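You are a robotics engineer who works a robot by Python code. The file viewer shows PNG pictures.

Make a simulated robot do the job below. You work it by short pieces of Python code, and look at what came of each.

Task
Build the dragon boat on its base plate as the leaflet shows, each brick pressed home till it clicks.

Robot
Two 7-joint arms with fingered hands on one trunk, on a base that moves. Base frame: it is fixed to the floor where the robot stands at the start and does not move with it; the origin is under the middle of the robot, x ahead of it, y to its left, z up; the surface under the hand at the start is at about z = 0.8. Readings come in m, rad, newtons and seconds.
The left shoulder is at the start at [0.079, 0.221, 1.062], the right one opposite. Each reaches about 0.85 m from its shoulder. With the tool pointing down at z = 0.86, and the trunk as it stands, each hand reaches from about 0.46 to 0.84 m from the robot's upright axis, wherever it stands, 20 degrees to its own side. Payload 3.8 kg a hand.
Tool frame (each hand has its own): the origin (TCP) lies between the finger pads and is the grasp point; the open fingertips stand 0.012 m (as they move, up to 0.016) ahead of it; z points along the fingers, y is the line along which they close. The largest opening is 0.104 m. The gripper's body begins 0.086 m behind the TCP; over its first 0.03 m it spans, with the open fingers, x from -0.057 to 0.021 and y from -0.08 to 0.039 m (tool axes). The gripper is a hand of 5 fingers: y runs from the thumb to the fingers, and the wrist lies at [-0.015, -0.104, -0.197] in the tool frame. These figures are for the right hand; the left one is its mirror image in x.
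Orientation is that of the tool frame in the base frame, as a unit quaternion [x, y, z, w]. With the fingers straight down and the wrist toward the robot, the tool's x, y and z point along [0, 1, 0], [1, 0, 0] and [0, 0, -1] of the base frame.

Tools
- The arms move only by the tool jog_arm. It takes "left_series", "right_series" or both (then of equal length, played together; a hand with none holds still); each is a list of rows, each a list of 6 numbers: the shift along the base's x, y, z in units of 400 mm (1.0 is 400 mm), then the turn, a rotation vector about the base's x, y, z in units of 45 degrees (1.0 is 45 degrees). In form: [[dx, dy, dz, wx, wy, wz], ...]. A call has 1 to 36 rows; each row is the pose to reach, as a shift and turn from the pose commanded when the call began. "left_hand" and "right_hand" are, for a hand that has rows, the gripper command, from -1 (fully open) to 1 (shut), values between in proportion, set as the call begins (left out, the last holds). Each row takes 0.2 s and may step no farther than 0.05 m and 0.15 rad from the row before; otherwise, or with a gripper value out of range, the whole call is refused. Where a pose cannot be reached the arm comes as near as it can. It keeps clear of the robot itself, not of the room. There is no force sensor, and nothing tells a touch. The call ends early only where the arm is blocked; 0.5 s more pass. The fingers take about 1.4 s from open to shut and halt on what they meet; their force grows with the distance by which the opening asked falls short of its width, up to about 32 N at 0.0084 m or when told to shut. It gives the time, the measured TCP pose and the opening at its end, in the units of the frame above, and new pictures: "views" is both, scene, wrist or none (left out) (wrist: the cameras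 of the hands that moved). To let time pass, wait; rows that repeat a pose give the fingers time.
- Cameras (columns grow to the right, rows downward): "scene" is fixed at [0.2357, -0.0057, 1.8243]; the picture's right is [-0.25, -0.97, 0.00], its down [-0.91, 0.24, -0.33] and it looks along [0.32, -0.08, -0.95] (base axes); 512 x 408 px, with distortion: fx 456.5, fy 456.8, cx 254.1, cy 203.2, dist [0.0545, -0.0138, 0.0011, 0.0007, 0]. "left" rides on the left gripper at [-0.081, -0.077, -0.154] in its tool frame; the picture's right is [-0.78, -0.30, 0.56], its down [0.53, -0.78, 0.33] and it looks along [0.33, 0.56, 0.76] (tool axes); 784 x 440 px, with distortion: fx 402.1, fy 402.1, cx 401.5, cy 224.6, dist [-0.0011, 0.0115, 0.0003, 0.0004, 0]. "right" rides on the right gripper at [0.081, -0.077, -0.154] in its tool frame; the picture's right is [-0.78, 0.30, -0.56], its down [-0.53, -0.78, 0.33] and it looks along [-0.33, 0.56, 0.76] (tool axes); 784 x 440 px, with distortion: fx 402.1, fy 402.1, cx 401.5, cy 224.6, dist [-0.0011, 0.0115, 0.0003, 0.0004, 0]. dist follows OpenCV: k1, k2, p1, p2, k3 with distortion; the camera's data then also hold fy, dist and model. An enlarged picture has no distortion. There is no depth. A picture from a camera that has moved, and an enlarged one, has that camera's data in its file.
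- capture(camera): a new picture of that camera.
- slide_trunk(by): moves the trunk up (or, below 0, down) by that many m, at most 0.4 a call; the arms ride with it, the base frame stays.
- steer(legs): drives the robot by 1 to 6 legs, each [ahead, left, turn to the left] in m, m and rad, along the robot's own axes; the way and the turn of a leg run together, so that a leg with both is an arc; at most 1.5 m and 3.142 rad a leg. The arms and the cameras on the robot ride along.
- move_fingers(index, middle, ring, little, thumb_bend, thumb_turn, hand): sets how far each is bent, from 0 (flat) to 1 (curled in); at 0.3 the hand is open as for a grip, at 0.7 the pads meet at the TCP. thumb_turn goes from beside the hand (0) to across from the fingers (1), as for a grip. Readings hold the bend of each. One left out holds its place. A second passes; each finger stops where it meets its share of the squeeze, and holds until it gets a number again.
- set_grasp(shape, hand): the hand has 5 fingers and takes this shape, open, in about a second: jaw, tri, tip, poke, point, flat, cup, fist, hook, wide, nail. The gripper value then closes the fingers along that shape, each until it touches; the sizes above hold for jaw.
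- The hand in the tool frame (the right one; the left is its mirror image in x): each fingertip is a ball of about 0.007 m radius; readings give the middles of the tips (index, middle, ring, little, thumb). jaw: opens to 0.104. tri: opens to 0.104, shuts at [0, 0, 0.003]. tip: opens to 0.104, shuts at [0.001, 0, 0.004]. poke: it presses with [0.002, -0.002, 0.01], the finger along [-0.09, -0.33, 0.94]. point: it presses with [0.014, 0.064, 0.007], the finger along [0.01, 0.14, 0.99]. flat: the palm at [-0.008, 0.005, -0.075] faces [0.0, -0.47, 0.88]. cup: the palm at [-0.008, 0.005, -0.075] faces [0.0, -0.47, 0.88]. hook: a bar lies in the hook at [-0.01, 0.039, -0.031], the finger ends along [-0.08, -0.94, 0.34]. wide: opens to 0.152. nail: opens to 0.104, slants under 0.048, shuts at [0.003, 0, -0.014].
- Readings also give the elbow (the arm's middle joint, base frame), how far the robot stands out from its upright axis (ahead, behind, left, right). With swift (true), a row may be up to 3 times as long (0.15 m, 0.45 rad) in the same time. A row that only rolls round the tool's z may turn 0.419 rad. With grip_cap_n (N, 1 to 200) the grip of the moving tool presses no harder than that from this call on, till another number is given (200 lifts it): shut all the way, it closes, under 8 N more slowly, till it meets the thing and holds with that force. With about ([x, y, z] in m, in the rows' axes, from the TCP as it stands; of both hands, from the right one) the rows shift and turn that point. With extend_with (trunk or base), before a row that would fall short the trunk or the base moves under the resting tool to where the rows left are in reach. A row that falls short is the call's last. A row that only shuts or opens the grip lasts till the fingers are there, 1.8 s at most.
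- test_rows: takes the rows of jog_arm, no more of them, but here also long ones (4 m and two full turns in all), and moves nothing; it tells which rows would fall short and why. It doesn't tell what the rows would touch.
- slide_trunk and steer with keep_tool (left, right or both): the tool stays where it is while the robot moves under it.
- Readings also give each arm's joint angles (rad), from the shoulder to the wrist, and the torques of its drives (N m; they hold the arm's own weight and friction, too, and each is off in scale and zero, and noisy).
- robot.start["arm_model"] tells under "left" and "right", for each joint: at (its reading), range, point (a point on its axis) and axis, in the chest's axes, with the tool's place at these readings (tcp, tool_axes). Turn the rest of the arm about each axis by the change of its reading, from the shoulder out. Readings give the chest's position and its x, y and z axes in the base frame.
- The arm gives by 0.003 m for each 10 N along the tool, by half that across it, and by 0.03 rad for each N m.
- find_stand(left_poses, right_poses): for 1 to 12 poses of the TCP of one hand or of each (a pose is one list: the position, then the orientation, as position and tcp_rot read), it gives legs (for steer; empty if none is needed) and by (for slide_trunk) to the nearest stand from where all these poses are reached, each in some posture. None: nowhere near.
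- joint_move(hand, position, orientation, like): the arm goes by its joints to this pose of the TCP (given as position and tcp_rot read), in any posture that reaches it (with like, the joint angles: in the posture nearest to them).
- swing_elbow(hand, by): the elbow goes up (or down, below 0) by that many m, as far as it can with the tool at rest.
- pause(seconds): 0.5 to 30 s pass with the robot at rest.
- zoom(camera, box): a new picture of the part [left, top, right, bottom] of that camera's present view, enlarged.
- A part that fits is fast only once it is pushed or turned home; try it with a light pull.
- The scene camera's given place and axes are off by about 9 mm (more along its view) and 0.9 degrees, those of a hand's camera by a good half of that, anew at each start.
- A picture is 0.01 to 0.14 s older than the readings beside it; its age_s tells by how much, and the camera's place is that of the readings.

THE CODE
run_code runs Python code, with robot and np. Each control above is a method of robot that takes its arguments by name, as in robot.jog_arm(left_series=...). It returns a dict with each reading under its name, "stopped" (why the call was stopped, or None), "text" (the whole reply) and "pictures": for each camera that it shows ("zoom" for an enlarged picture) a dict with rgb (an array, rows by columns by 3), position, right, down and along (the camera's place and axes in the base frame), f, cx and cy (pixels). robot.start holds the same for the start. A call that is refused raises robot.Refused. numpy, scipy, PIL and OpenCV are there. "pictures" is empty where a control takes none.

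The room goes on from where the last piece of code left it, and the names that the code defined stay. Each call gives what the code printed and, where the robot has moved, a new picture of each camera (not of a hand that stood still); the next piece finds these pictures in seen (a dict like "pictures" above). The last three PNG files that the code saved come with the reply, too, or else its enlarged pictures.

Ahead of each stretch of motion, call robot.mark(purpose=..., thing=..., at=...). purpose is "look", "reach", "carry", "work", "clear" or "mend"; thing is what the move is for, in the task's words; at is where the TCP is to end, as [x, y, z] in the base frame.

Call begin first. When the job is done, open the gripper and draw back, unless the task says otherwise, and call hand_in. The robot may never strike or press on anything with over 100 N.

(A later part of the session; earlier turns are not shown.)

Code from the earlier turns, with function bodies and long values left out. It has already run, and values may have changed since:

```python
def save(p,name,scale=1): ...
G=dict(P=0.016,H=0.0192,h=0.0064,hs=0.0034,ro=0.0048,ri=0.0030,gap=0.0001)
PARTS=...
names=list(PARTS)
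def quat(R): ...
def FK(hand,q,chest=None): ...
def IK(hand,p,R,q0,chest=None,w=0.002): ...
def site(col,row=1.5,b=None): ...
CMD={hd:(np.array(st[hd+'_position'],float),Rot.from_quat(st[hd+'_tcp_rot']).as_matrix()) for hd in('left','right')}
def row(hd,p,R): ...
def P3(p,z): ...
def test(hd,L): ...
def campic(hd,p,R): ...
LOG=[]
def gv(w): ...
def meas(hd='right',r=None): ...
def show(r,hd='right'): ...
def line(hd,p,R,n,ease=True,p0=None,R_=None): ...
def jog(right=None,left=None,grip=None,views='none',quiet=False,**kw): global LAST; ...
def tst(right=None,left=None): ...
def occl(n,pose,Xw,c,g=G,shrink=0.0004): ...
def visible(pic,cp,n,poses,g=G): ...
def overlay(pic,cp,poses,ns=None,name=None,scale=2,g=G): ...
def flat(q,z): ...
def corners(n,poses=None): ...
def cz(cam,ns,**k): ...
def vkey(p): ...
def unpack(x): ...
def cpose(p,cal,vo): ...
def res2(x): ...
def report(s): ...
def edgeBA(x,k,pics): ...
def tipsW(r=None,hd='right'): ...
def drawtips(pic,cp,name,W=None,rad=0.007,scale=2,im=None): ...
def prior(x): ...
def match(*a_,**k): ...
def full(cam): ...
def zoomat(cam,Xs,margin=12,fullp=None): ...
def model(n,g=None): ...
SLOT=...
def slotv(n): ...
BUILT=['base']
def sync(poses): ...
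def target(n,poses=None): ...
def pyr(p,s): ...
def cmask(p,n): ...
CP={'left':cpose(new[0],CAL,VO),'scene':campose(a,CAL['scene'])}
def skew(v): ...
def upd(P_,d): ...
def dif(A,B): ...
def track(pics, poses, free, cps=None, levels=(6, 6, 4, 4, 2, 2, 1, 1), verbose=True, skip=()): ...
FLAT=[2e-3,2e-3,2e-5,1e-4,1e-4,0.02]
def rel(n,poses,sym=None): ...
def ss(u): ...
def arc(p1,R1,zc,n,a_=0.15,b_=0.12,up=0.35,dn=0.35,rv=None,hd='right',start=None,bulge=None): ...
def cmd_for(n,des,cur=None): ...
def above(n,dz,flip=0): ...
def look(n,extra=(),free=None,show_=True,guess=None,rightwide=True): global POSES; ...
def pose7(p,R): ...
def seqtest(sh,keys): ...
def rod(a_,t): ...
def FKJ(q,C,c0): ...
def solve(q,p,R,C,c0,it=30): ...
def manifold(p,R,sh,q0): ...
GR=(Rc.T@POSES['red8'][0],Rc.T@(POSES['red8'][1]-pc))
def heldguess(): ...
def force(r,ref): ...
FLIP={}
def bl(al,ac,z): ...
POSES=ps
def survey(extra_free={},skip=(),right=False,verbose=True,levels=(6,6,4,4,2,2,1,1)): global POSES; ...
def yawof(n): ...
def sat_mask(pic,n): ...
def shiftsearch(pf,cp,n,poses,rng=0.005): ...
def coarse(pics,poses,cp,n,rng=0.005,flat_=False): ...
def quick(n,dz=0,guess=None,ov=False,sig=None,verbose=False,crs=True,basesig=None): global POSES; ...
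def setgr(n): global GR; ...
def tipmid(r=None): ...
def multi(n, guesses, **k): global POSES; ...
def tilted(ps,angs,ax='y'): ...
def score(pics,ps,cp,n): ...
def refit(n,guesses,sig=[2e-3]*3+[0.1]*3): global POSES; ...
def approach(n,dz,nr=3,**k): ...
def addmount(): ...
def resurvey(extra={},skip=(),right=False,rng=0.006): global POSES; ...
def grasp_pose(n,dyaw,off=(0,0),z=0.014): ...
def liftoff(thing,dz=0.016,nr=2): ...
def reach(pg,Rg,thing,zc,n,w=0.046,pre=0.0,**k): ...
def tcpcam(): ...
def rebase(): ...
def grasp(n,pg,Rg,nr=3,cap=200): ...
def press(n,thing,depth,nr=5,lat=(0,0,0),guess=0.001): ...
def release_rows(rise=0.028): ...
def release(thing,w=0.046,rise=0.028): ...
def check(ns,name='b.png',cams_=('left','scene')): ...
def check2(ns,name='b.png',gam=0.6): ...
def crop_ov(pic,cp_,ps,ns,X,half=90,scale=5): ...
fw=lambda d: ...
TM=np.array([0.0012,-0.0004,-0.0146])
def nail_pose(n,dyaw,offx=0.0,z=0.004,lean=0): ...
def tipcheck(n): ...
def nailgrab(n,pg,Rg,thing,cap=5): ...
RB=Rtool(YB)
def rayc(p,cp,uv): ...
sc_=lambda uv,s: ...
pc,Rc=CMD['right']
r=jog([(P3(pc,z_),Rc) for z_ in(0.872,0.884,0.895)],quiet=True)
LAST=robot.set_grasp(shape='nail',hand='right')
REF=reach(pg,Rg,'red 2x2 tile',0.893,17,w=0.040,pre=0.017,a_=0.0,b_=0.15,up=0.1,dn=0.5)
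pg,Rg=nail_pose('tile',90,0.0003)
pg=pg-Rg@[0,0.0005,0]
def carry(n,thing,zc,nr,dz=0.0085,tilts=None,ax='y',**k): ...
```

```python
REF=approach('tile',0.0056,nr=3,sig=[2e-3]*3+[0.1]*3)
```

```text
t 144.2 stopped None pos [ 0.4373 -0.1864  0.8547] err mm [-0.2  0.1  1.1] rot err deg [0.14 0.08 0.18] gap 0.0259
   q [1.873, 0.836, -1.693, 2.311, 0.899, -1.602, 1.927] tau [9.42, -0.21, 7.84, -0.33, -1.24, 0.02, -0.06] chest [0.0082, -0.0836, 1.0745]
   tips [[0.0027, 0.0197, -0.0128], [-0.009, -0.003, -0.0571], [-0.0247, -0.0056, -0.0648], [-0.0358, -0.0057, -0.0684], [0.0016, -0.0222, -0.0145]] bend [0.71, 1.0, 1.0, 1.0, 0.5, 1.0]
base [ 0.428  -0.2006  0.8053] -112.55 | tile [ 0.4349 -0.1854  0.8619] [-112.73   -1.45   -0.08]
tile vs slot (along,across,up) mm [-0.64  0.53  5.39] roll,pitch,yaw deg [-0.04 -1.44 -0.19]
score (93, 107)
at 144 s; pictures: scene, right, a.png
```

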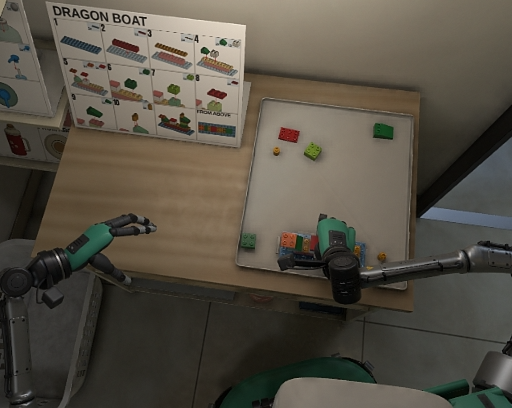

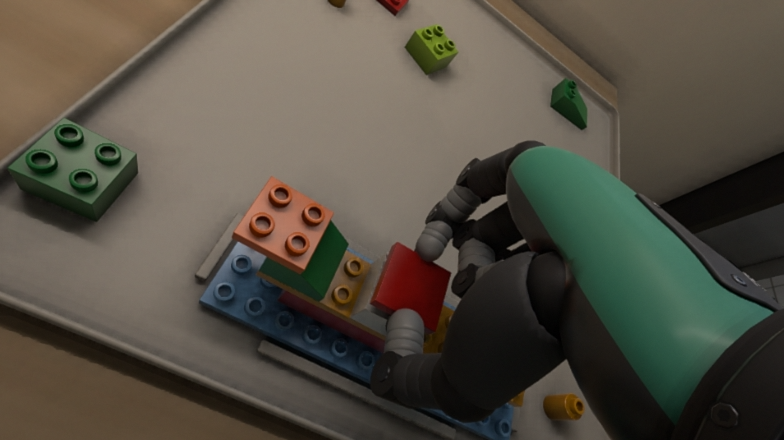

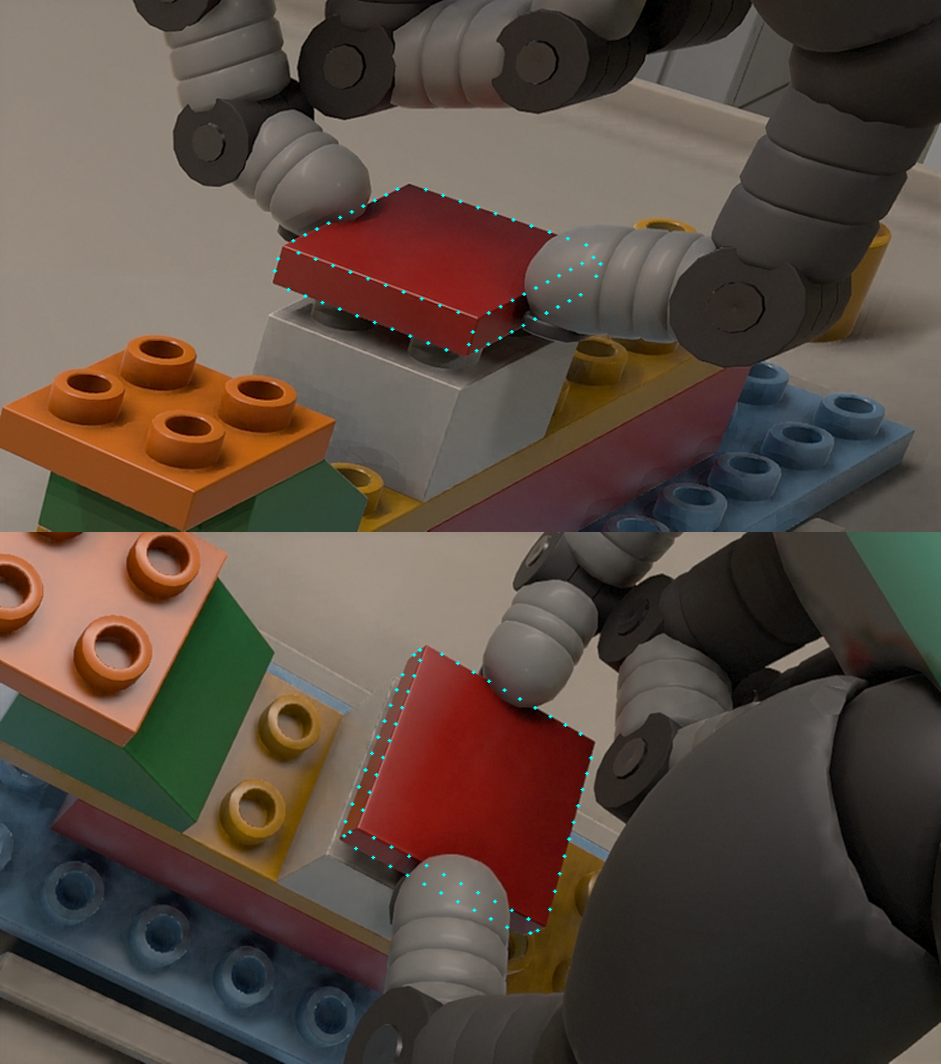

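```python
press('tile','red 2x2 tile',-0.001,nr=2,guess=0.003); R,t=POSES['tile']; print(((tipsW()[[0,4]]-t)@R*1e3).round(1))
```

```text
t 145.0 stopped None pos [ 0.4358 -0.1868  0.8526] err mm [-1.  -0.1  3.4] rot err deg [-0.12 -0.3   0.03] gap 0.0265
   q [1.861, 0.859, -1.695, 2.328, 0.869, -1.581, 1.941] tau [7.87, 0.38, 5.68, -0.06, -0.21, -0.12, -0.18] chest [0.0082, -0.0844, 1.0752]
   tips [[0.0027, 0.0197, -0.0128], [-0.009, -0.003, -0.0571], [-0.0247, -0.0056, -0.0648], [-0.0358, -0.0057, -0.0684], [0.0016, -0.0222, -0.0145]] bend [0.71, 1.0, 1.0, 1.0, 0.5, 1.0]
force by hand N [-2.1 -0.9 -4.5]
base [ 0.428  -0.2005  0.8053] -112.54 | tile [ 0.4354 -0.1865  0.8606] [-112.9    -0.27   -0.63]
tile vs slot (along,across,up) mm [0.26 1.47 4.09] roll,pitch,yaw deg [-0.59 -0.25 -0.37]
score (90, 108)
[[ -0.8  19.9   5.6]
 [  0.5 -22.    6. ]]
at 145 s; pictures: scene, a.png
```

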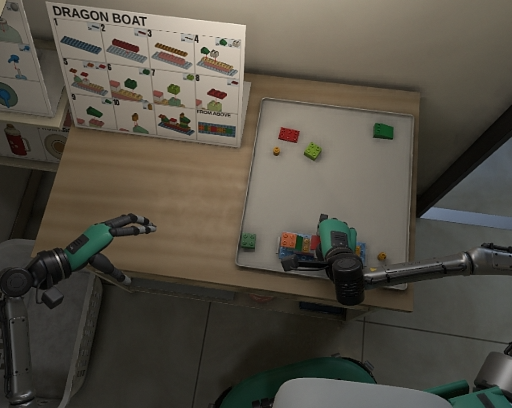

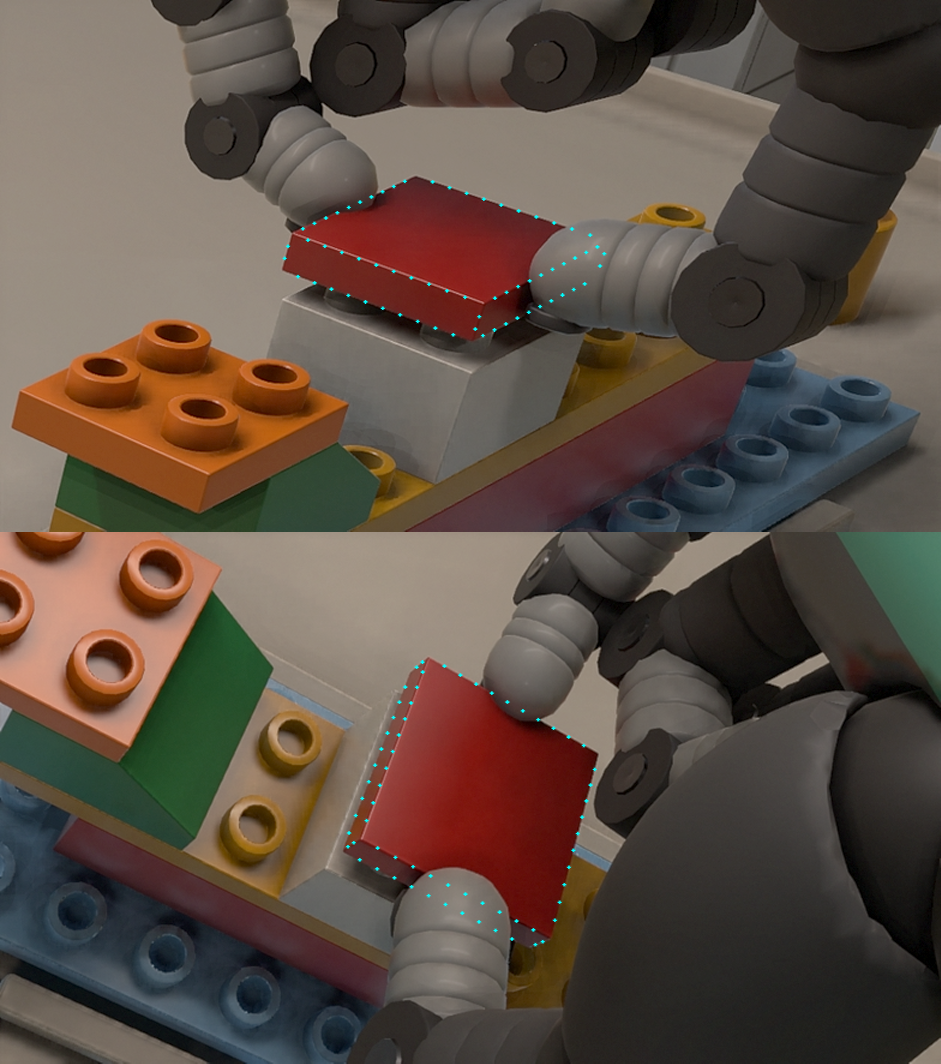

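```python
pc,Rc=CMD['right']; Rb=POSES['base'][0]
robot.mark(purpose='carry',thing='red 2x2 tile',at=list(map(float,pc)))
r=jog([(pc+[0,0,0.003],Rc),(pc+Rb@[-0.0002,-0.001,0.0036],Rc)]); force(r,REF)
quick('tile',0.0045); print(score(LP[:2],POSES,CP,'tile'))
```

```text
t 145.7 stopped None pos [ 0.4352 -0.187   0.8538] err mm [-0.8 -0.9  1. ] rot err deg [-0.02 -0.23  0.04] gap 0.0259
   q [1.862, 0.855, -1.691, 2.334, 0.876, -1.588, 1.943] tau [9.39, -0.66, 7.48, -0.27, -1.12, -0.09, -0.08] chest [0.0085, -0.0846, 1.075]
   tips [[0.0027, 0.0197, -0.0128], [-0.009, -0.003, -0.0571], [-0.0247, -0.0056, -0.0648], [-0.0358, -0.0057, -0.0684], [0.0016, -0.0222, -0.0145]] bend [0.71, 1.0, 1.0, 1.0, 0.5, 1.0]
force by hand N [-0.5 -0.3 -0.3]
base [ 0.4279 -0.2005  0.8053] -112.52 | tile [ 0.4339 -0.1864  0.8606] [-112.82   -0.2    -0.45]
tile vs slot (along,across,up) mm [0.7  0.08 4.15] roll,pitch,yaw deg [-0.41 -0.18 -0.3 ]
(91, 107)
at 146 s; pictures: scene, a.png
```

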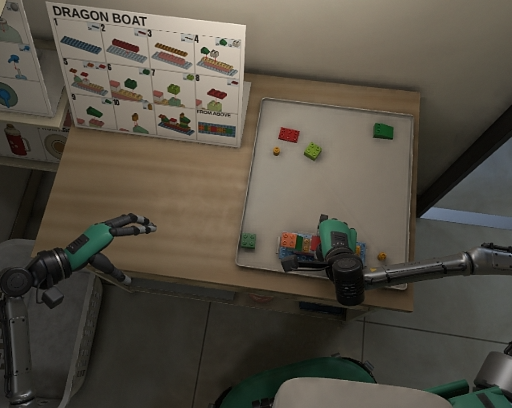

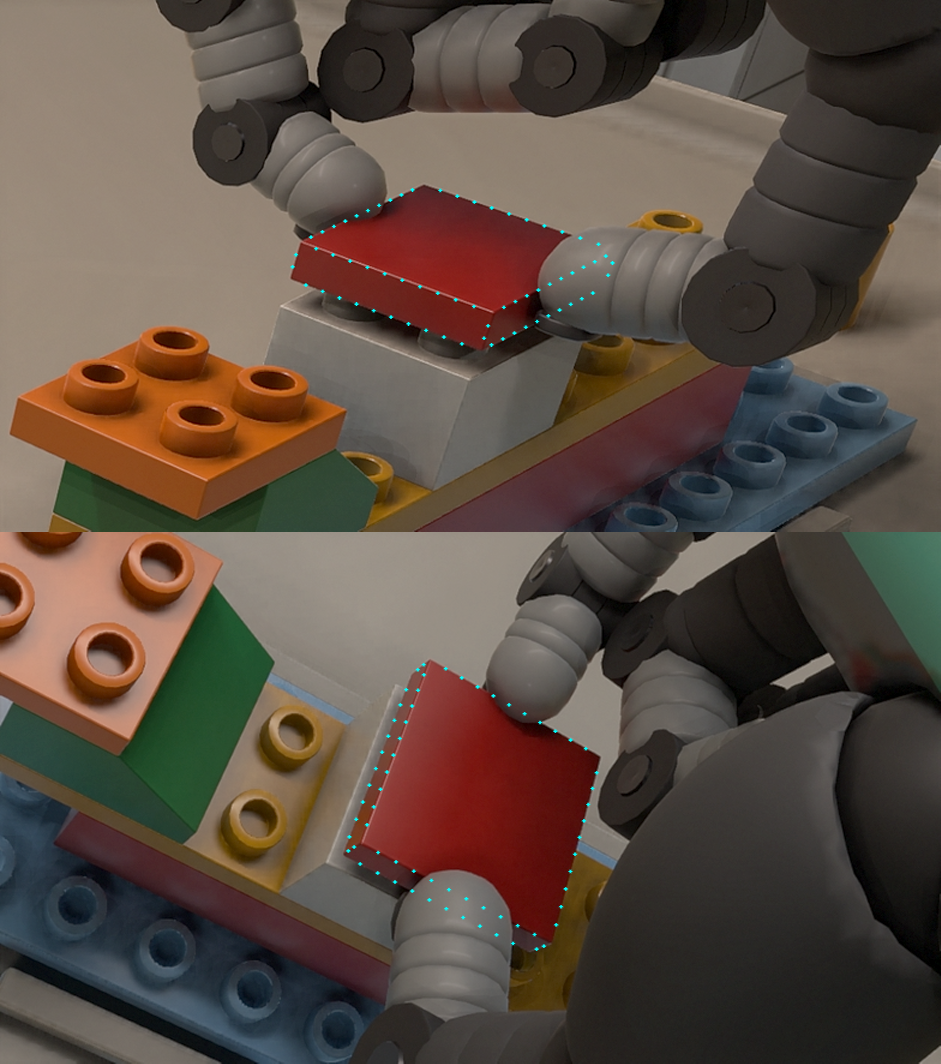

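```python
pc,Rc=CMD['right']; REF=LAST
r=jog([(pc+Rb@[-0.0007,-0.0001,-0.0003],Rc),(pc+Rb@[-0.0007,-0.0001,-0.0017],Rc),(pc+Rb@[-0.0007,0,-0.0035],Rc)]); force(r,REF)
quick('tile',0.0033); print(score(LP[:2],POSES,CP,'tile'))
```

```text
t 146.5 stopped None pos [ 0.4343 -0.1864  0.8519] err mm [-2.  -0.9  2.6] rot err deg [-0.02 -0.23  0.04] gap 0.0261
   q [1.859, 0.852, -1.691, 2.328, 0.871, -1.587, 1.944] tau [8.08, -0.2, 5.94, -0.7, -0.79, 0.09, -0.11] chest [0.0081, -0.0847, 1.0752]
   tips [[0.0027, 0.0197, -0.0128], [-0.009, -0.003, -0.0571], [-0.0247, -0.0056, -0.0648], [-0.0358, -0.0057, -0.0684], [0.0016, -0.0222, -0.0145]] bend [0.71, 1.0, 1.0, 1.0, 0.5, 1.0]
force by hand N [ 1.4  0.5 -4.9]
base [ 0.4279 -0.2001  0.8053] -112.49 | tile [ 0.434  -0.1854  0.8598] [-112.7    -0.28   -0.78]
tile vs slot (along,across,up) mm [0.07 0.02 3.36] roll,pitch,yaw deg [-0.74 -0.27 -0.22]
(86, 107)
at 147 s; pictures: scene, a.png
```

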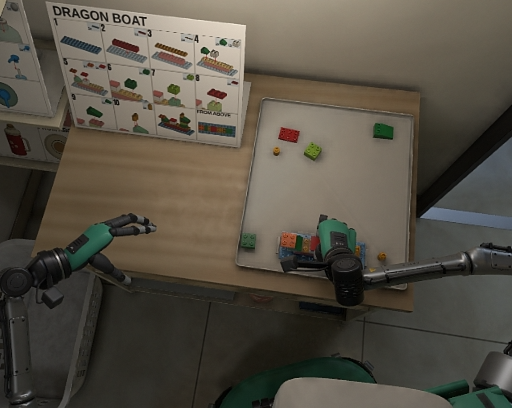

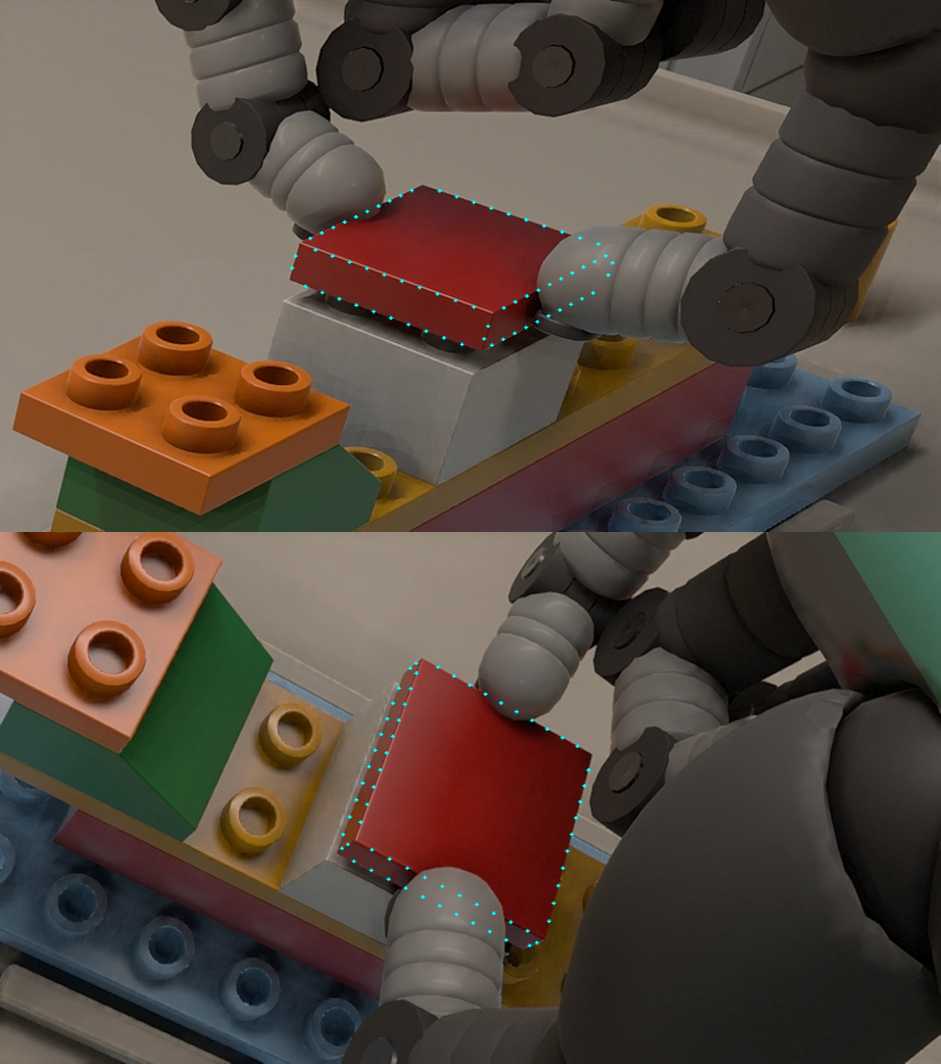

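```python
print(SLOT); print(TM, FLAT); print(names)
for n in names: print(n, POSES[n][1], yawof(n))
```

```text
{'base': (5.5, 1.5, 0), 'red8': (5.5, 1.5, 0.0064), 'yel': (5.5, 1.5, 0.025599999999999998), 'slope2': (1.5, 1.5, 0.032), 'white': (4.5, 1.5, 0.032), 'orange': (0.5, 1.5, 0.051199999999999996), 'tile': (4.5, 1.5, 0.051199999999999996), 'green': (8.5, 1.5, 0.032), 'lime': (8.5, 1.5, 0.051199999999999996), 'red3': (9, 1.5, 0.0704), 'slope3': (9, 1.5, 0.07680000000000001), 'rA': (8, 2, 0.096), 'rB': (8, 1, 0.096)}
[ 0.0012 -0.0004 -0.0146] [0.002, 0.002, 2e-05, 0.0001, 0.0001, 0.02]
['base', 'red8', 'yel', 'slope2', 'white', 'orange', 'tile', 'green', 'lime', 'red3', 'slope3', 'rA', 'rB']
base [ 0.4279 -0.2001  0.8053] -112.49047293265846
red8 [ 0.4279 -0.2001  0.8117] -112.49047293265846
yel [ 0.4279 -0.2001  0.8309] -112.49047293265846
slope2 [ 0.4524 -0.141   0.8373] -112.49047293265846
white [ 0.434  -0.1853  0.8373] -112.49047293265846
orange [ 0.4585 -0.1262  0.8565] -112.49047293265846
tile [ 0.434  -0.1854  0.8598] -112.70370828260869
green [ 0.4897 -0.0426  0.8053] -109.21890348964669
lime [ 0.6697 -0.2486  0.8053] -138.94231010426364
red3 [ 0.7308 -0.2055  0.8053] -118.10829644605487
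slope3 [ 0.6791 -0.4335  0.8053] -110.97809778045466
rA [ 0.6921 -0.1627  0.8053] 4.34015374768103e-06
rB [ 0.3816 -0.3241  0.8053] -8.692069653741003e-05
at 147 s; pictures: none, as the robot has not moved
```

```python
fl=full('left'); save(zoomat('left',corners('base'),margin=40,fullp=fl),'b.png',1.4)
save(full('right'),'c.png',1.3)
for r,c in LOG[-26:]:
    print(r['t'],r['right_shape'],c['right'][0].round(4),np.array(r['right_position']),r['right_finger_gap'],r['stopped'])
print(PARTS,G)
```

```text
100.8 tri [ 0.4372 -0.1864  0.8421] [ 0.4385 -0.185   0.8501] 0.0241 None
103.0 tri [ 0.4516 -0.1443  0.8495] [ 0.4524 -0.1427  0.8489] 0.0455 None
104.7 tri [ 0.4516 -0.1443  0.8495] [ 0.4511 -0.1434  0.8492] 0.0245 None
105.8 tri [ 0.4525 -0.1446  0.8375] [ 0.4534 -0.1437  0.8465] 0.0241 None
107.4 tri [ 0.4525 -0.1446  0.8865] [ 0.4529 -0.1451  0.8849] 0.0453 None
112.3 nail [ 0.6375 -0.4138  0.8138] [ 0.6388 -0.412   0.8128] 0.0423 None
113.4 nail [ 0.6369 -0.4137  0.7948] [ 0.6386 -0.4136  0.7978] 0.0424 None
114.9 nail [ 0.6369 -0.4137  0.7948] [ 0.6383 -0.4141  0.7975] 0.0282 None
116.3 nail [ 0.6369 -0.4137  0.8158] [ 0.6377 -0.4146  0.8166] 0.0273 None
120.5 nail [ 0.4577 -0.1319  0.8576] [ 0.4579 -0.1314  0.8585] 0.0265 None
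122.0 nail [ 0.4594 -0.1282  0.8587] [ 0.4591 -0.1294  0.8595] 0.0261 None
122.8 nail [ 0.4605 -0.1269  0.8563] [ 0.4605 -0.1276  0.8579] 0.0261 None
123.7 nail [ 0.4604 -0.1271  0.8533] [ 0.4607 -0.1285  0.8546] 0.0265 None
125.7 nail [ 0.4561 -0.1373  0.8919] [ 0.4561 -0.1367  0.8914] 0.0435 None
129.2 poke [ 0.4532 -0.1369  0.8689] [ 0.4539 -0.1374  0.8729] 0.0 None
130.1 poke [ 0.454  -0.1372  0.8654] [ 0.454  -0.139   0.8718] 0.0 None
131.2 poke [ 0.4532 -0.1369  0.895 ] [ 0.453  -0.1373  0.895 ] 0.0 None
136.0 nail [ 0.7525 -0.2833  0.8117] [ 0.7533 -0.2843  0.8107] 0.0404 None
137.1 nail [ 0.752  -0.2829  0.7947] [ 0.7511 -0.2833  0.7997] 0.0412 None
138.2 nail [ 0.752  -0.2829  0.7947] [ 0.7522 -0.2827  0.7963] 0.0282 None
139.7 nail [ 0.752  -0.2829  0.8157] [ 0.7512 -0.2816  0.8154] 0.0259 None
143.1 nail [ 0.4367 -0.1884  0.8599] [ 0.4348 -0.1895  0.862 ] 0.0259 None
144.2 nail [ 0.4375 -0.1865  0.8536] [ 0.4373 -0.1864  0.8547] 0.0259 None
145.0 nail [ 0.4368 -0.1867  0.8492] [ 0.4358 -0.1868  0.8526] 0.0265 None
145.7 nail [ 0.436  -0.1861  0.8528] [ 0.4352 -0.187   0.8538] 0.0259 None
146.5 nail [ 0.4363 -0.1855  0.8493] [ 0.4343 -0.1864  0.8519] 0.0261 None
{'base': (12, 4, 'p'), 'red8': (8, 2, 'b'), 'yel': (10, 2, 'p'), 'slope2': (2, 2, 's'), 'white': (2, 2, 'b'), 'orange': (2, 2, 'p'), 'tile': (2, 2, 't'), 'green': (2, 2, 'b'), 'lime': (2, 2, 'b'), 'red3': (3, 2, 'p'), 'slope3': (3, 2, 's'), 'rA': (1, 1, 'r'), 'rB': (1, 1, 'r')} {'P': np.float64(0.015999956706732016), 'H': np.float64(0.01884172011156443), 'h': np.float64(0.006041826661121696), 'hs': np.float64(0.004242931477585305), 'ro': np.float64(0.004536741088299615), 'ri': np.float64(0.0028888863493720844), 'gap': np.float64(0.00032070362382624764), 'lip': np.float64(0.006733577383126263)}
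at 147 s; pictures: b.png, c.png
```

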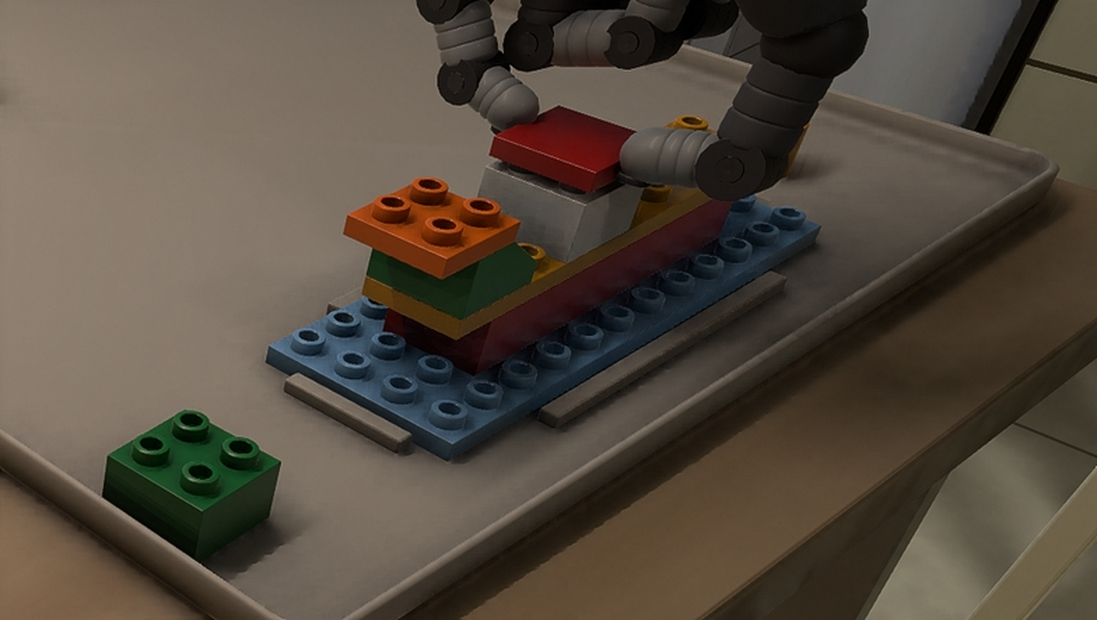

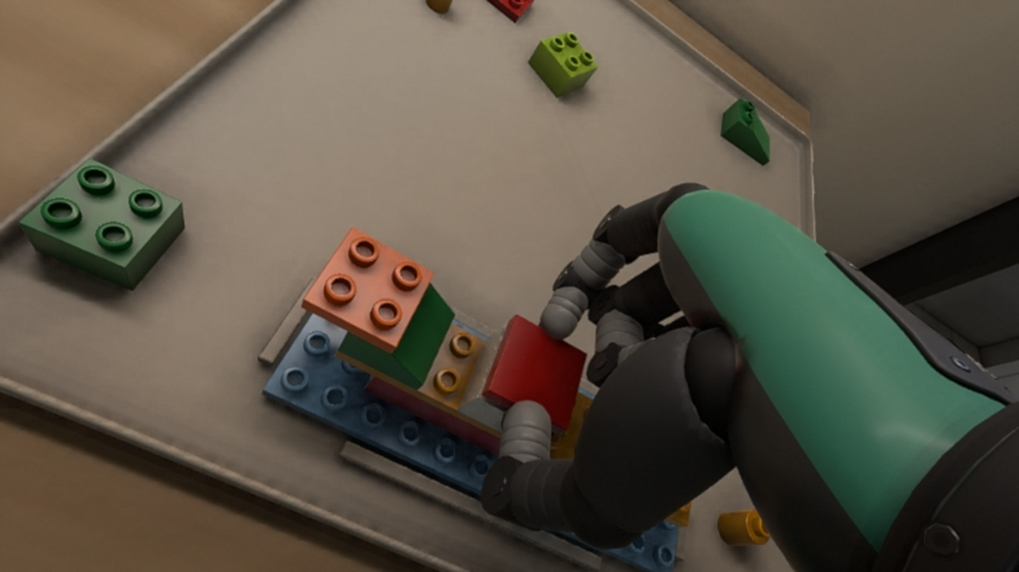

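```python
pc,Rc=CMD['right']; pm,_=meas()
ctr=target('tile')[1]
ph=P3(ctr-RB@[0.002,0,0],0.892)
robot.mark(purpose='clear',thing='red tile',at=list(map(float,ph)))
L=[(P3(pc,pm[2]-0.0005),Rc),(P3(pc,pm[2]+0.001),Rc),(P3(pc,pm[2]+0.002),Rc),(P3(pc,pm[2]+0.010),Rc)]
L+=line('right',ph,RB,3,p0=L[-1][0],R_=Rc)
tst(L)
r=jog(L,grip=gv(0.044))
LAST=robot.set_grasp(shape='poke',hand='right'); REF=LAST
print(LAST['right_fingertips'])
quick('tile',0.0034)
print(tipsW()[0]-ctr)
```

```text
every row is in reach
t 149.1 stopped None pos [ 0.4353 -0.187   0.8912] err mm [ 2.   0.2 -0.8] rot err deg [0.25 0.03 0.1 ] gap 0.0423
   q [1.976, 0.77, -1.637, 2.265, 1.072, -1.719, 1.845] tau [10.13, -0.92, 7.93, -1.56, -0.95, -0.07, -0.12] chest [0.0082, -0.084, 1.0733]
   tips [[0.0008, 0.0289, -0.0129], [-0.0096, -0.0041, -0.0471], [-0.0249, -0.0069, -0.0557], [-0.0375, -0.0083, -0.0618], [0.0008, -0.031, -0.0139]] bend [0.62, 0.93, 0.95, 0.96, 0.4, 1.0]
[[0.0016, 0.0035, 0.0036], [-0.0089, -0.0042, -0.0411], [-0.0255, -0.0053, -0.0514], [-0.0387, -0.0082, -0.0555], [0.0126, 0.0023, -0.0379]]
base [ 0.4278 -0.2002  0.8053] -112.5 | tile [ 0.4339 -0.1854  0.8598] [-112.71   -0.25   -0.61]
tile vs slot (along,across,up) mm [ 0.   -0.08  3.36] roll,pitch,yaw deg [-0.56 -0.24 -0.21]
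[ 0.0051 -0.0015  0.0315]
at 151 s; pictures: scene, right, a.png
```

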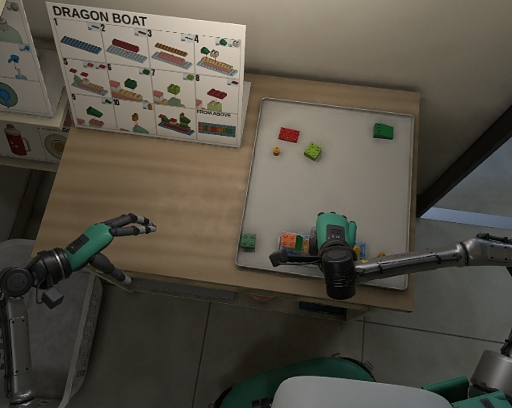

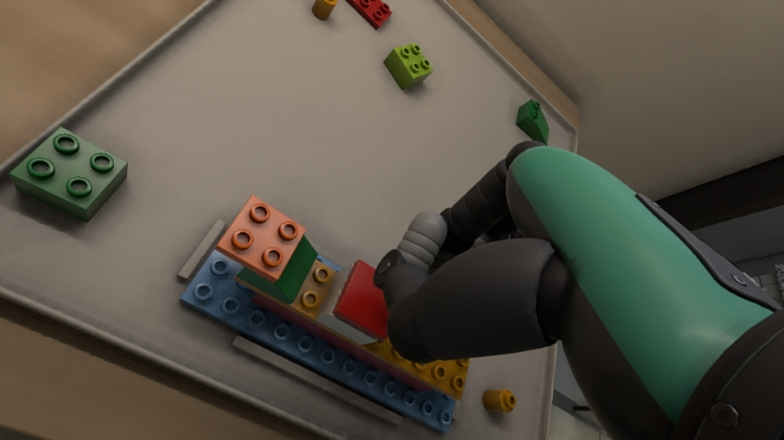

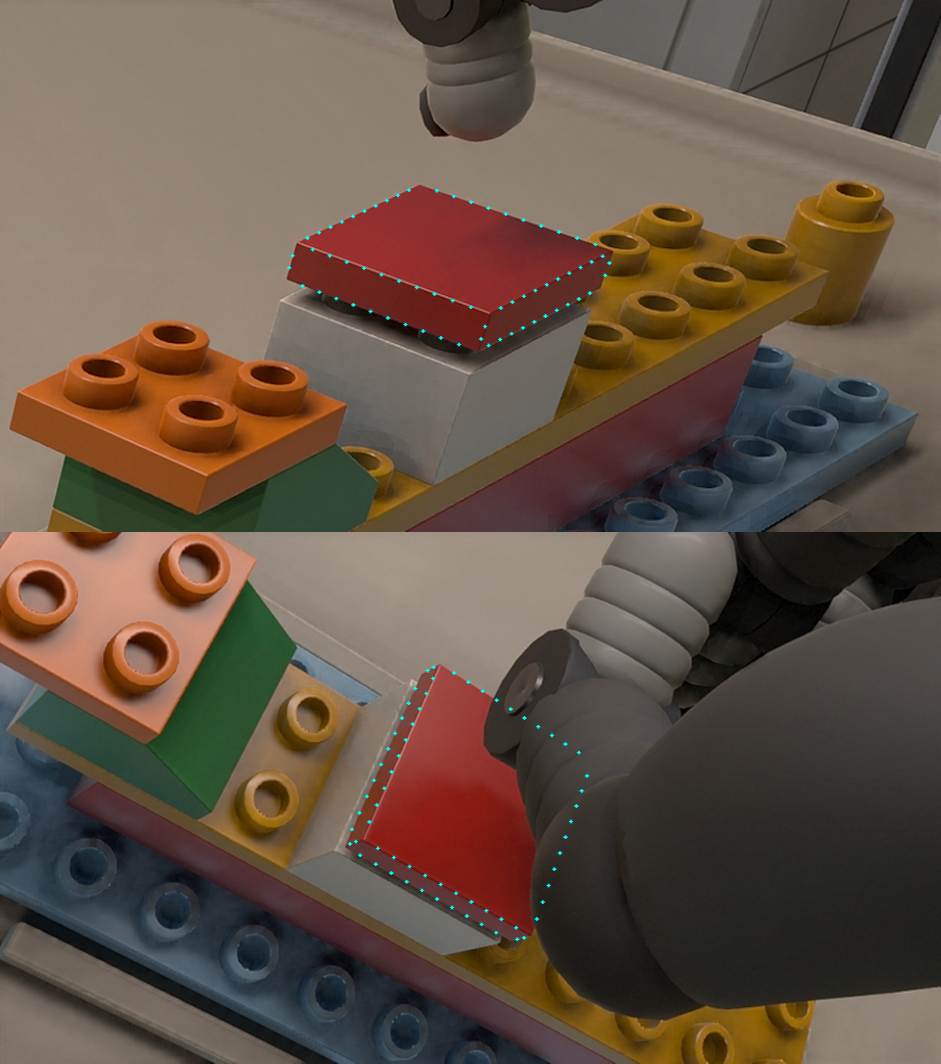

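```python
pp=P3(ctr-RB@[0.002,0,0],0.862)
robot.mark(purpose='work',thing='press the red tile home',at=list(map(float,P3(pp,0.872))))
r=jog([(P3(pp,z),RB) for z in(0.884,0.877,0.872,0.868,0.865,0.862)]); force(r,REF)
quick('tile',0.001); print('score',score(LP[:2],POSES,CP,'tile')); print(tipsW()[0]-ctr)
```

```text
t 152.4 stopped None pos [ 0.4355 -0.189   0.8715] err mm [ 2.2 -1.8  9.5] rot err deg [ 0.45 -0.67 -0.06] gap 0.0
   q [1.93, 0.775, -1.67, 2.271, 0.998, -1.695, 1.868] tau [4.42, -1.72, 1.72, 0.45, 1.78, 0.67, -0.17] chest [0.0071, -0.0842, 1.0728]
   tips [[0.0028, -0.003, 0.002], [-0.0093, -0.0042, -0.0472], [-0.0244, -0.0073, -0.0551], [-0.0367, -0.0081, -0.0625], [0.0066, -0.0044, -0.0408]] bend [0.71, 0.93, 0.95, 0.96, 1.0, 1.0]
force by hand N [ -4.6   2.2 -15.4]
base [ 0.4279 -0.2     0.8053] -112.51 | tile [ 0.434  -0.1852  0.8565] [-112.72   -0.36   -0.22]
tile vs slot (along,across,up) mm [-0.05 -0.09 -0.02] roll,pitch,yaw deg [-0.17 -0.34 -0.21]
score (99, 116)
[-0.0002  0.0001  0.013 ]
at 152 s; pictures: scene, right, a.png
```

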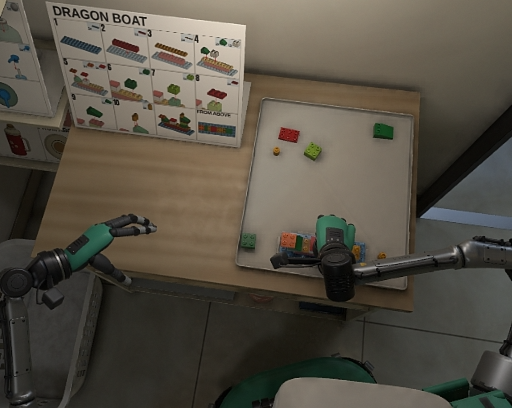

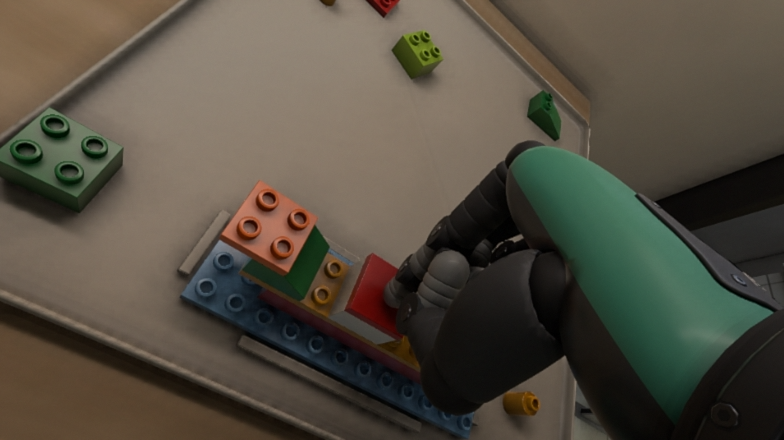

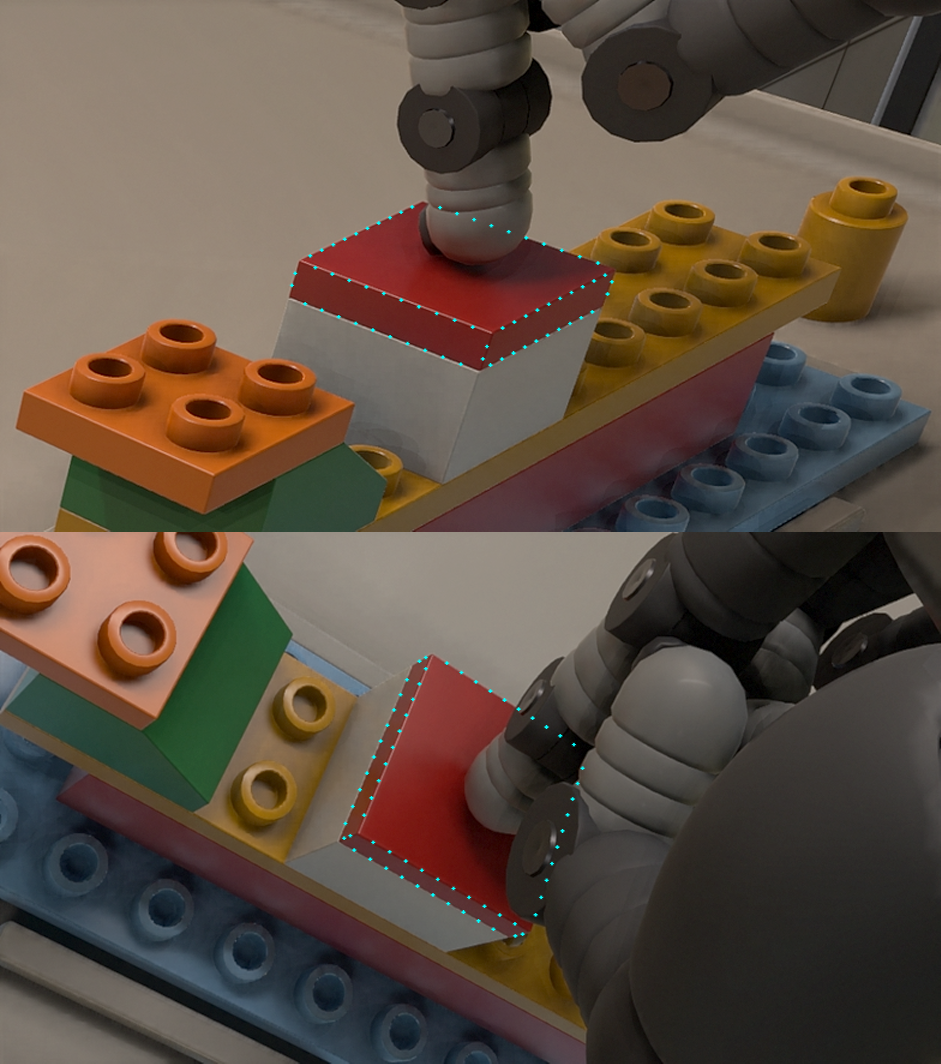

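```python
BUILT.append('tile'); sync(POSES)
for r,c in LOG[-48:-24]:
    print(r['t'],r['right_shape'],c['right'][0].round(4),np.array(r['right_position']),r['right_finger_gap'],r['stopped'],np.array(r['right_fingertips'])[[0,1,2,4]].round(4).tolist())
print(GR if 'GR' in globals() else None)
```

```text
56.2 nail [ 0.423  -0.2069  0.8282] [ 0.4233 -0.2072  0.8315] 0.026 None [[0.0024, 0.0192, -0.0139], [-0.0091, -0.0027, -0.0571], [-0.0247, -0.0051, -0.064], [0.0007, -0.0225, -0.0138]]
58.5 nail [ 0.418  -0.1984  0.868 ] [ 0.4202 -0.198   0.8702] 0.0442 None [[0.0004, 0.0292, -0.0144], [-0.0085, -0.0038, -0.0478], [-0.0248, -0.0081, -0.056], [0.0007, -0.0304, -0.0144]]
65.1 tri [ 0.418  -0.1984  0.858 ] [ 0.419  -0.1964  0.859 ] 0.0 None [[0.0091, 0.0018, 0.0041], [-0.0087, 0.0, 0.0019], [-0.0251, -0.0037, -0.0663], [0.0004, -0.0001, -0.0002]]
67.7 tri [ 0.4244 -0.2022  0.8255] [ 0.4275 -0.2005  0.8493] 0.0 stopped in row 9 (right hand): the arm was blocked; the commanded pose is now the measured one [[0.0087, 0.0013, 0.0029], [-0.0091, 0.0021, 0.0029], [-0.0259, -0.0069, -0.0602], [0.0008, -0.0006, 0.002]]
68.5 tri [ 0.4275 -0.2005  0.8653] [ 0.4264 -0.2031  0.8647] 0.0014 None [[0.0087, 0.0074, 0.0036], [-0.0089, 0.0068, 0.0039], [-0.0248, -0.007, -0.0559], [0.0, -0.0081, 0.0025]]
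72.3 tri [ 0.6652 -0.1234  0.8353] [ 0.6641 -0.1243  0.8315] 0.0443 None [[0.0091, 0.0297, 0.0034], [-0.0092, 0.03, 0.0043], [-0.0248, -0.007, -0.0559], [-0.0005, -0.031, 0.0028]]
73.2 tri [ 0.6653 -0.1229  0.8193] [ 0.6654 -0.1236  0.8197] 0.0443 None [[0.0091, 0.0297, 0.0034], [-0.0092, 0.03, 0.0043], [-0.0248, -0.007, -0.0559], [-0.0005, -0.031, 0.0028]]
74.7 tri [ 0.6653 -0.1229  0.8193] [ 0.6654 -0.1232  0.8188] 0.0231 None [[0.0101, 0.0192, 0.0038], [-0.008, 0.0199, 0.0027], [-0.0242, -0.007, -0.0601], [-0.0002, -0.0199, 0.0031]]
81.0 tri [ 0.4527 -0.1377  0.8591] [ 0.4524 -0.1364  0.8612] 0.0235 None [[0.0082, 0.0198, 0.0042], [-0.008, 0.0199, 0.0027], [-0.0252, -0.004, -0.0658], [-0.0002, -0.0199, 0.0031]]
81.8 tri [ 0.4551 -0.1394  0.8554] [ 0.4554 -0.1381  0.8548] 0.0235 None [[0.0082, 0.0198, 0.0042], [-0.008, 0.0199, 0.0027], [-0.0252, -0.004, -0.0658], [-0.0002, -0.0199, 0.0031]]
83.2 tri [ 0.4546 -0.1397  0.8428] [ 0.454  -0.1384  0.8501] 0.0236 None [[0.0081, 0.0202, 0.0042], [-0.011, 0.0198, 0.0025], [-0.0252, -0.004, -0.0658], [-0.0008, -0.0199, 0.0018]]
84.7 tri [ 0.4546 -0.1397  0.8821] [ 0.4556 -0.1395  0.8835] 0.0468 None [[0.0095, 0.0297, 0.0046], [-0.0083, 0.0304, 0.0045], [-0.0251, -0.0071, -0.0584], [-0.0006, -0.0313, 0.0027]]
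89.7 tri [ 0.5962 -0.1713  0.8363] [ 0.5959 -0.1718  0.8374] 0.0468 None [[0.0095, 0.0297, 0.0046], [-0.0083, 0.0304, 0.0045], [-0.0246, -0.0071, -0.0556], [-0.0006, -0.0313, 0.0027]]
90.7 tri [ 0.5961 -0.1712  0.8203] [ 0.5963 -0.1699  0.8196] 0.0468 None [[0.0095, 0.0297, 0.0046], [-0.0083, 0.0304, 0.0045], [-0.0246, -0.0071, -0.0556], [-0.0006, -0.0313, 0.0027]]
92.0 tri [ 0.5961 -0.1712  0.8203] [ 0.5965 -0.17    0.8197] 0.0281 None [[0.0078, 0.018, 0.0041], [-0.0092, 0.0187, 0.0035], [-0.0244, -0.0075, -0.0575], [0.0, -0.0231, 0.0024]]
95.0 tri [ 0.4376 -0.1881  0.8604] [ 0.4384 -0.1891  0.8605] 0.0206 None [[0.01, 0.0183, 0.0039], [-0.0058, 0.0174, 0.0048], [-0.0246, -0.005, -0.0652], [0.0009, -0.0225, 0.0037]]
96.2 tri [ 0.4354 -0.186   0.8581] [ 0.437  -0.1843  0.8577] 0.0207 None [[0.01, 0.0183, 0.0039], [-0.0058, 0.0174, 0.0048], [-0.0246, -0.005, -0.0652], [0.0008, -0.0224, 0.0033]]
96.9 tri [ 0.4353 -0.1879  0.8575] [ 0.4376 -0.1874  0.8571] 0.0207 None [[0.0088, 0.0185, 0.0042], [-0.0077, 0.0173, 0.0031], [-0.0246, -0.005, -0.0652], [0.0054, -0.0219, 0.0036]]
98.0 tri [ 0.4352 -0.1892  0.8583] [ 0.4362 -0.1891  0.8575] 0.0218 None [[0.0088, 0.0185, 0.0042], [-0.0096, 0.0175, 0.0034], [-0.0246, -0.005, -0.0652], [0.0011, -0.0215, 0.0028]]
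99.0 tri [ 0.4365 -0.1866  0.8582] [ 0.4383 -0.1851  0.858 ] 0.0226 None [[0.0088, 0.0185, 0.0042], [-0.0096, 0.0175, 0.0034], [-0.0246, -0.005, -0.0652], [-0.0001, -0.0235, 0.0026]]
100.8 tri [ 0.4372 -0.1864  0.8421] [ 0.4385 -0.185   0.8501] 0.0241 None [[0.0088, 0.0185, 0.0042], [-0.0099, 0.0181, 0.0031], [-0.0246, -0.005, -0.0652], [-0.0001, -0.0235, 0.0026]]
103.0 tri [ 0.4516 -0.1443  0.8495] [ 0.4524 -0.1427  0.8489] 0.0455 None [[0.0089, 0.0298, 0.0041], [-0.0091, 0.0295, 0.0045], [-0.0244, -0.0075, -0.0548], [-0.0008, -0.0321, 0.0034]]
104.7 tri [ 0.4516 -0.1443  0.8495] [ 0.4511 -0.1434  0.8492] 0.0245 None [[0.0095, 0.0194, 0.004], [-0.0089, 0.0185, 0.0037], [-0.0244, -0.0074, -0.0613], [0.0004, -0.0229, 0.0039]]
105.8 tri [ 0.4525 -0.1446  0.8375] [ 0.4534 -0.1437  0.8465] 0.0241 None [[0.0094, 0.0186, 0.0035], [-0.0094, 0.0189, 0.0029], [-0.0239, -0.0048, -0.0659], [0.0004, -0.0229, 0.0039]]
(array([[-0.9975,  0.0014,  0.0701],
       [ 0.0018,  1.    ,  0.0068],
       [-0.0701,  0.0069, -0.9975]]), array([ 0.0022, -0.0034, -0.0076]))
at 152 s; pictures: none, as the robot has not moved
```

```python
pc,Rc=CMD['right']
ph=P3(pc,0.895)
robot.mark(purpose='clear',thing='red tile',at=list(map(float,ph)))
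jog([(P3(pc,0.874),RB),(P3(pc,0.886),RB),(ph,RB)],quiet=True)
LAST=robot.set_grasp(shape='tri',hand='right')
pg,Rg=grasp_pose('green',90,z=0.0145)
print(pg,np.degrees(np.arctan2(Rg[1,1],Rg[0,1])))
r=reach(pg,Rg,'green brick',0.900,10,pre=0.016,a_=0.0,b_=0.3,up=0.2,dn=0.45); REF=r
tipcheck('green')
```

```text
[ 0.4897 -0.0426  0.8198] -19.218903489646692
every row is in reach
t 156.8 stopped None pos [ 0.4906 -0.0428  0.8364] err mm [ 0.9 -0.2  0.6] rot err deg [-0.09 -0.07  0.09] gap 0.0458
   q [1.862, 0.241, -1.702, 1.763, 0.974, -1.637, 1.869] tau [12.1, 0.74, 8.42, -0.67, -1.04, -0.07, -0.07] chest [0.009, -0.0834, 1.0726]
   tips [[0.0085, 0.0299, 0.0035], [-0.0091, 0.0303, 0.0039], [-0.0244, -0.0073, -0.0551], [-0.0372, -0.0088, -0.0607], [-0.0003, -0.031, 0.003]] bend [0.52, 0.52, 0.95, 0.96, 0.51, 1.0]
base [ 0.4282 -0.1999  0.8053] -112.49 | green [ 0.49   -0.0423  0.8053] [-109.71   -0.     -0.  ]
green vs slot (along,across,up) mm [-217.23   -3.24  -31.94] roll,pitch,yaw deg [0.05 0.02 2.79]
tcp by camera [ 0.4893 -0.0426  0.8367] minus cmd [-0.4 -0.   0.9]
tips in part frame mm
 [[ -8.2  29.3  27.9]
 [  9.4  29.8  27.5]
 [ 24.9  -7.8  86.5]
 [ 37.7  -9.2  92.1]
 [  1.  -31.5  28.3]]
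at 157 s; pictures: scene, right, a.png
```

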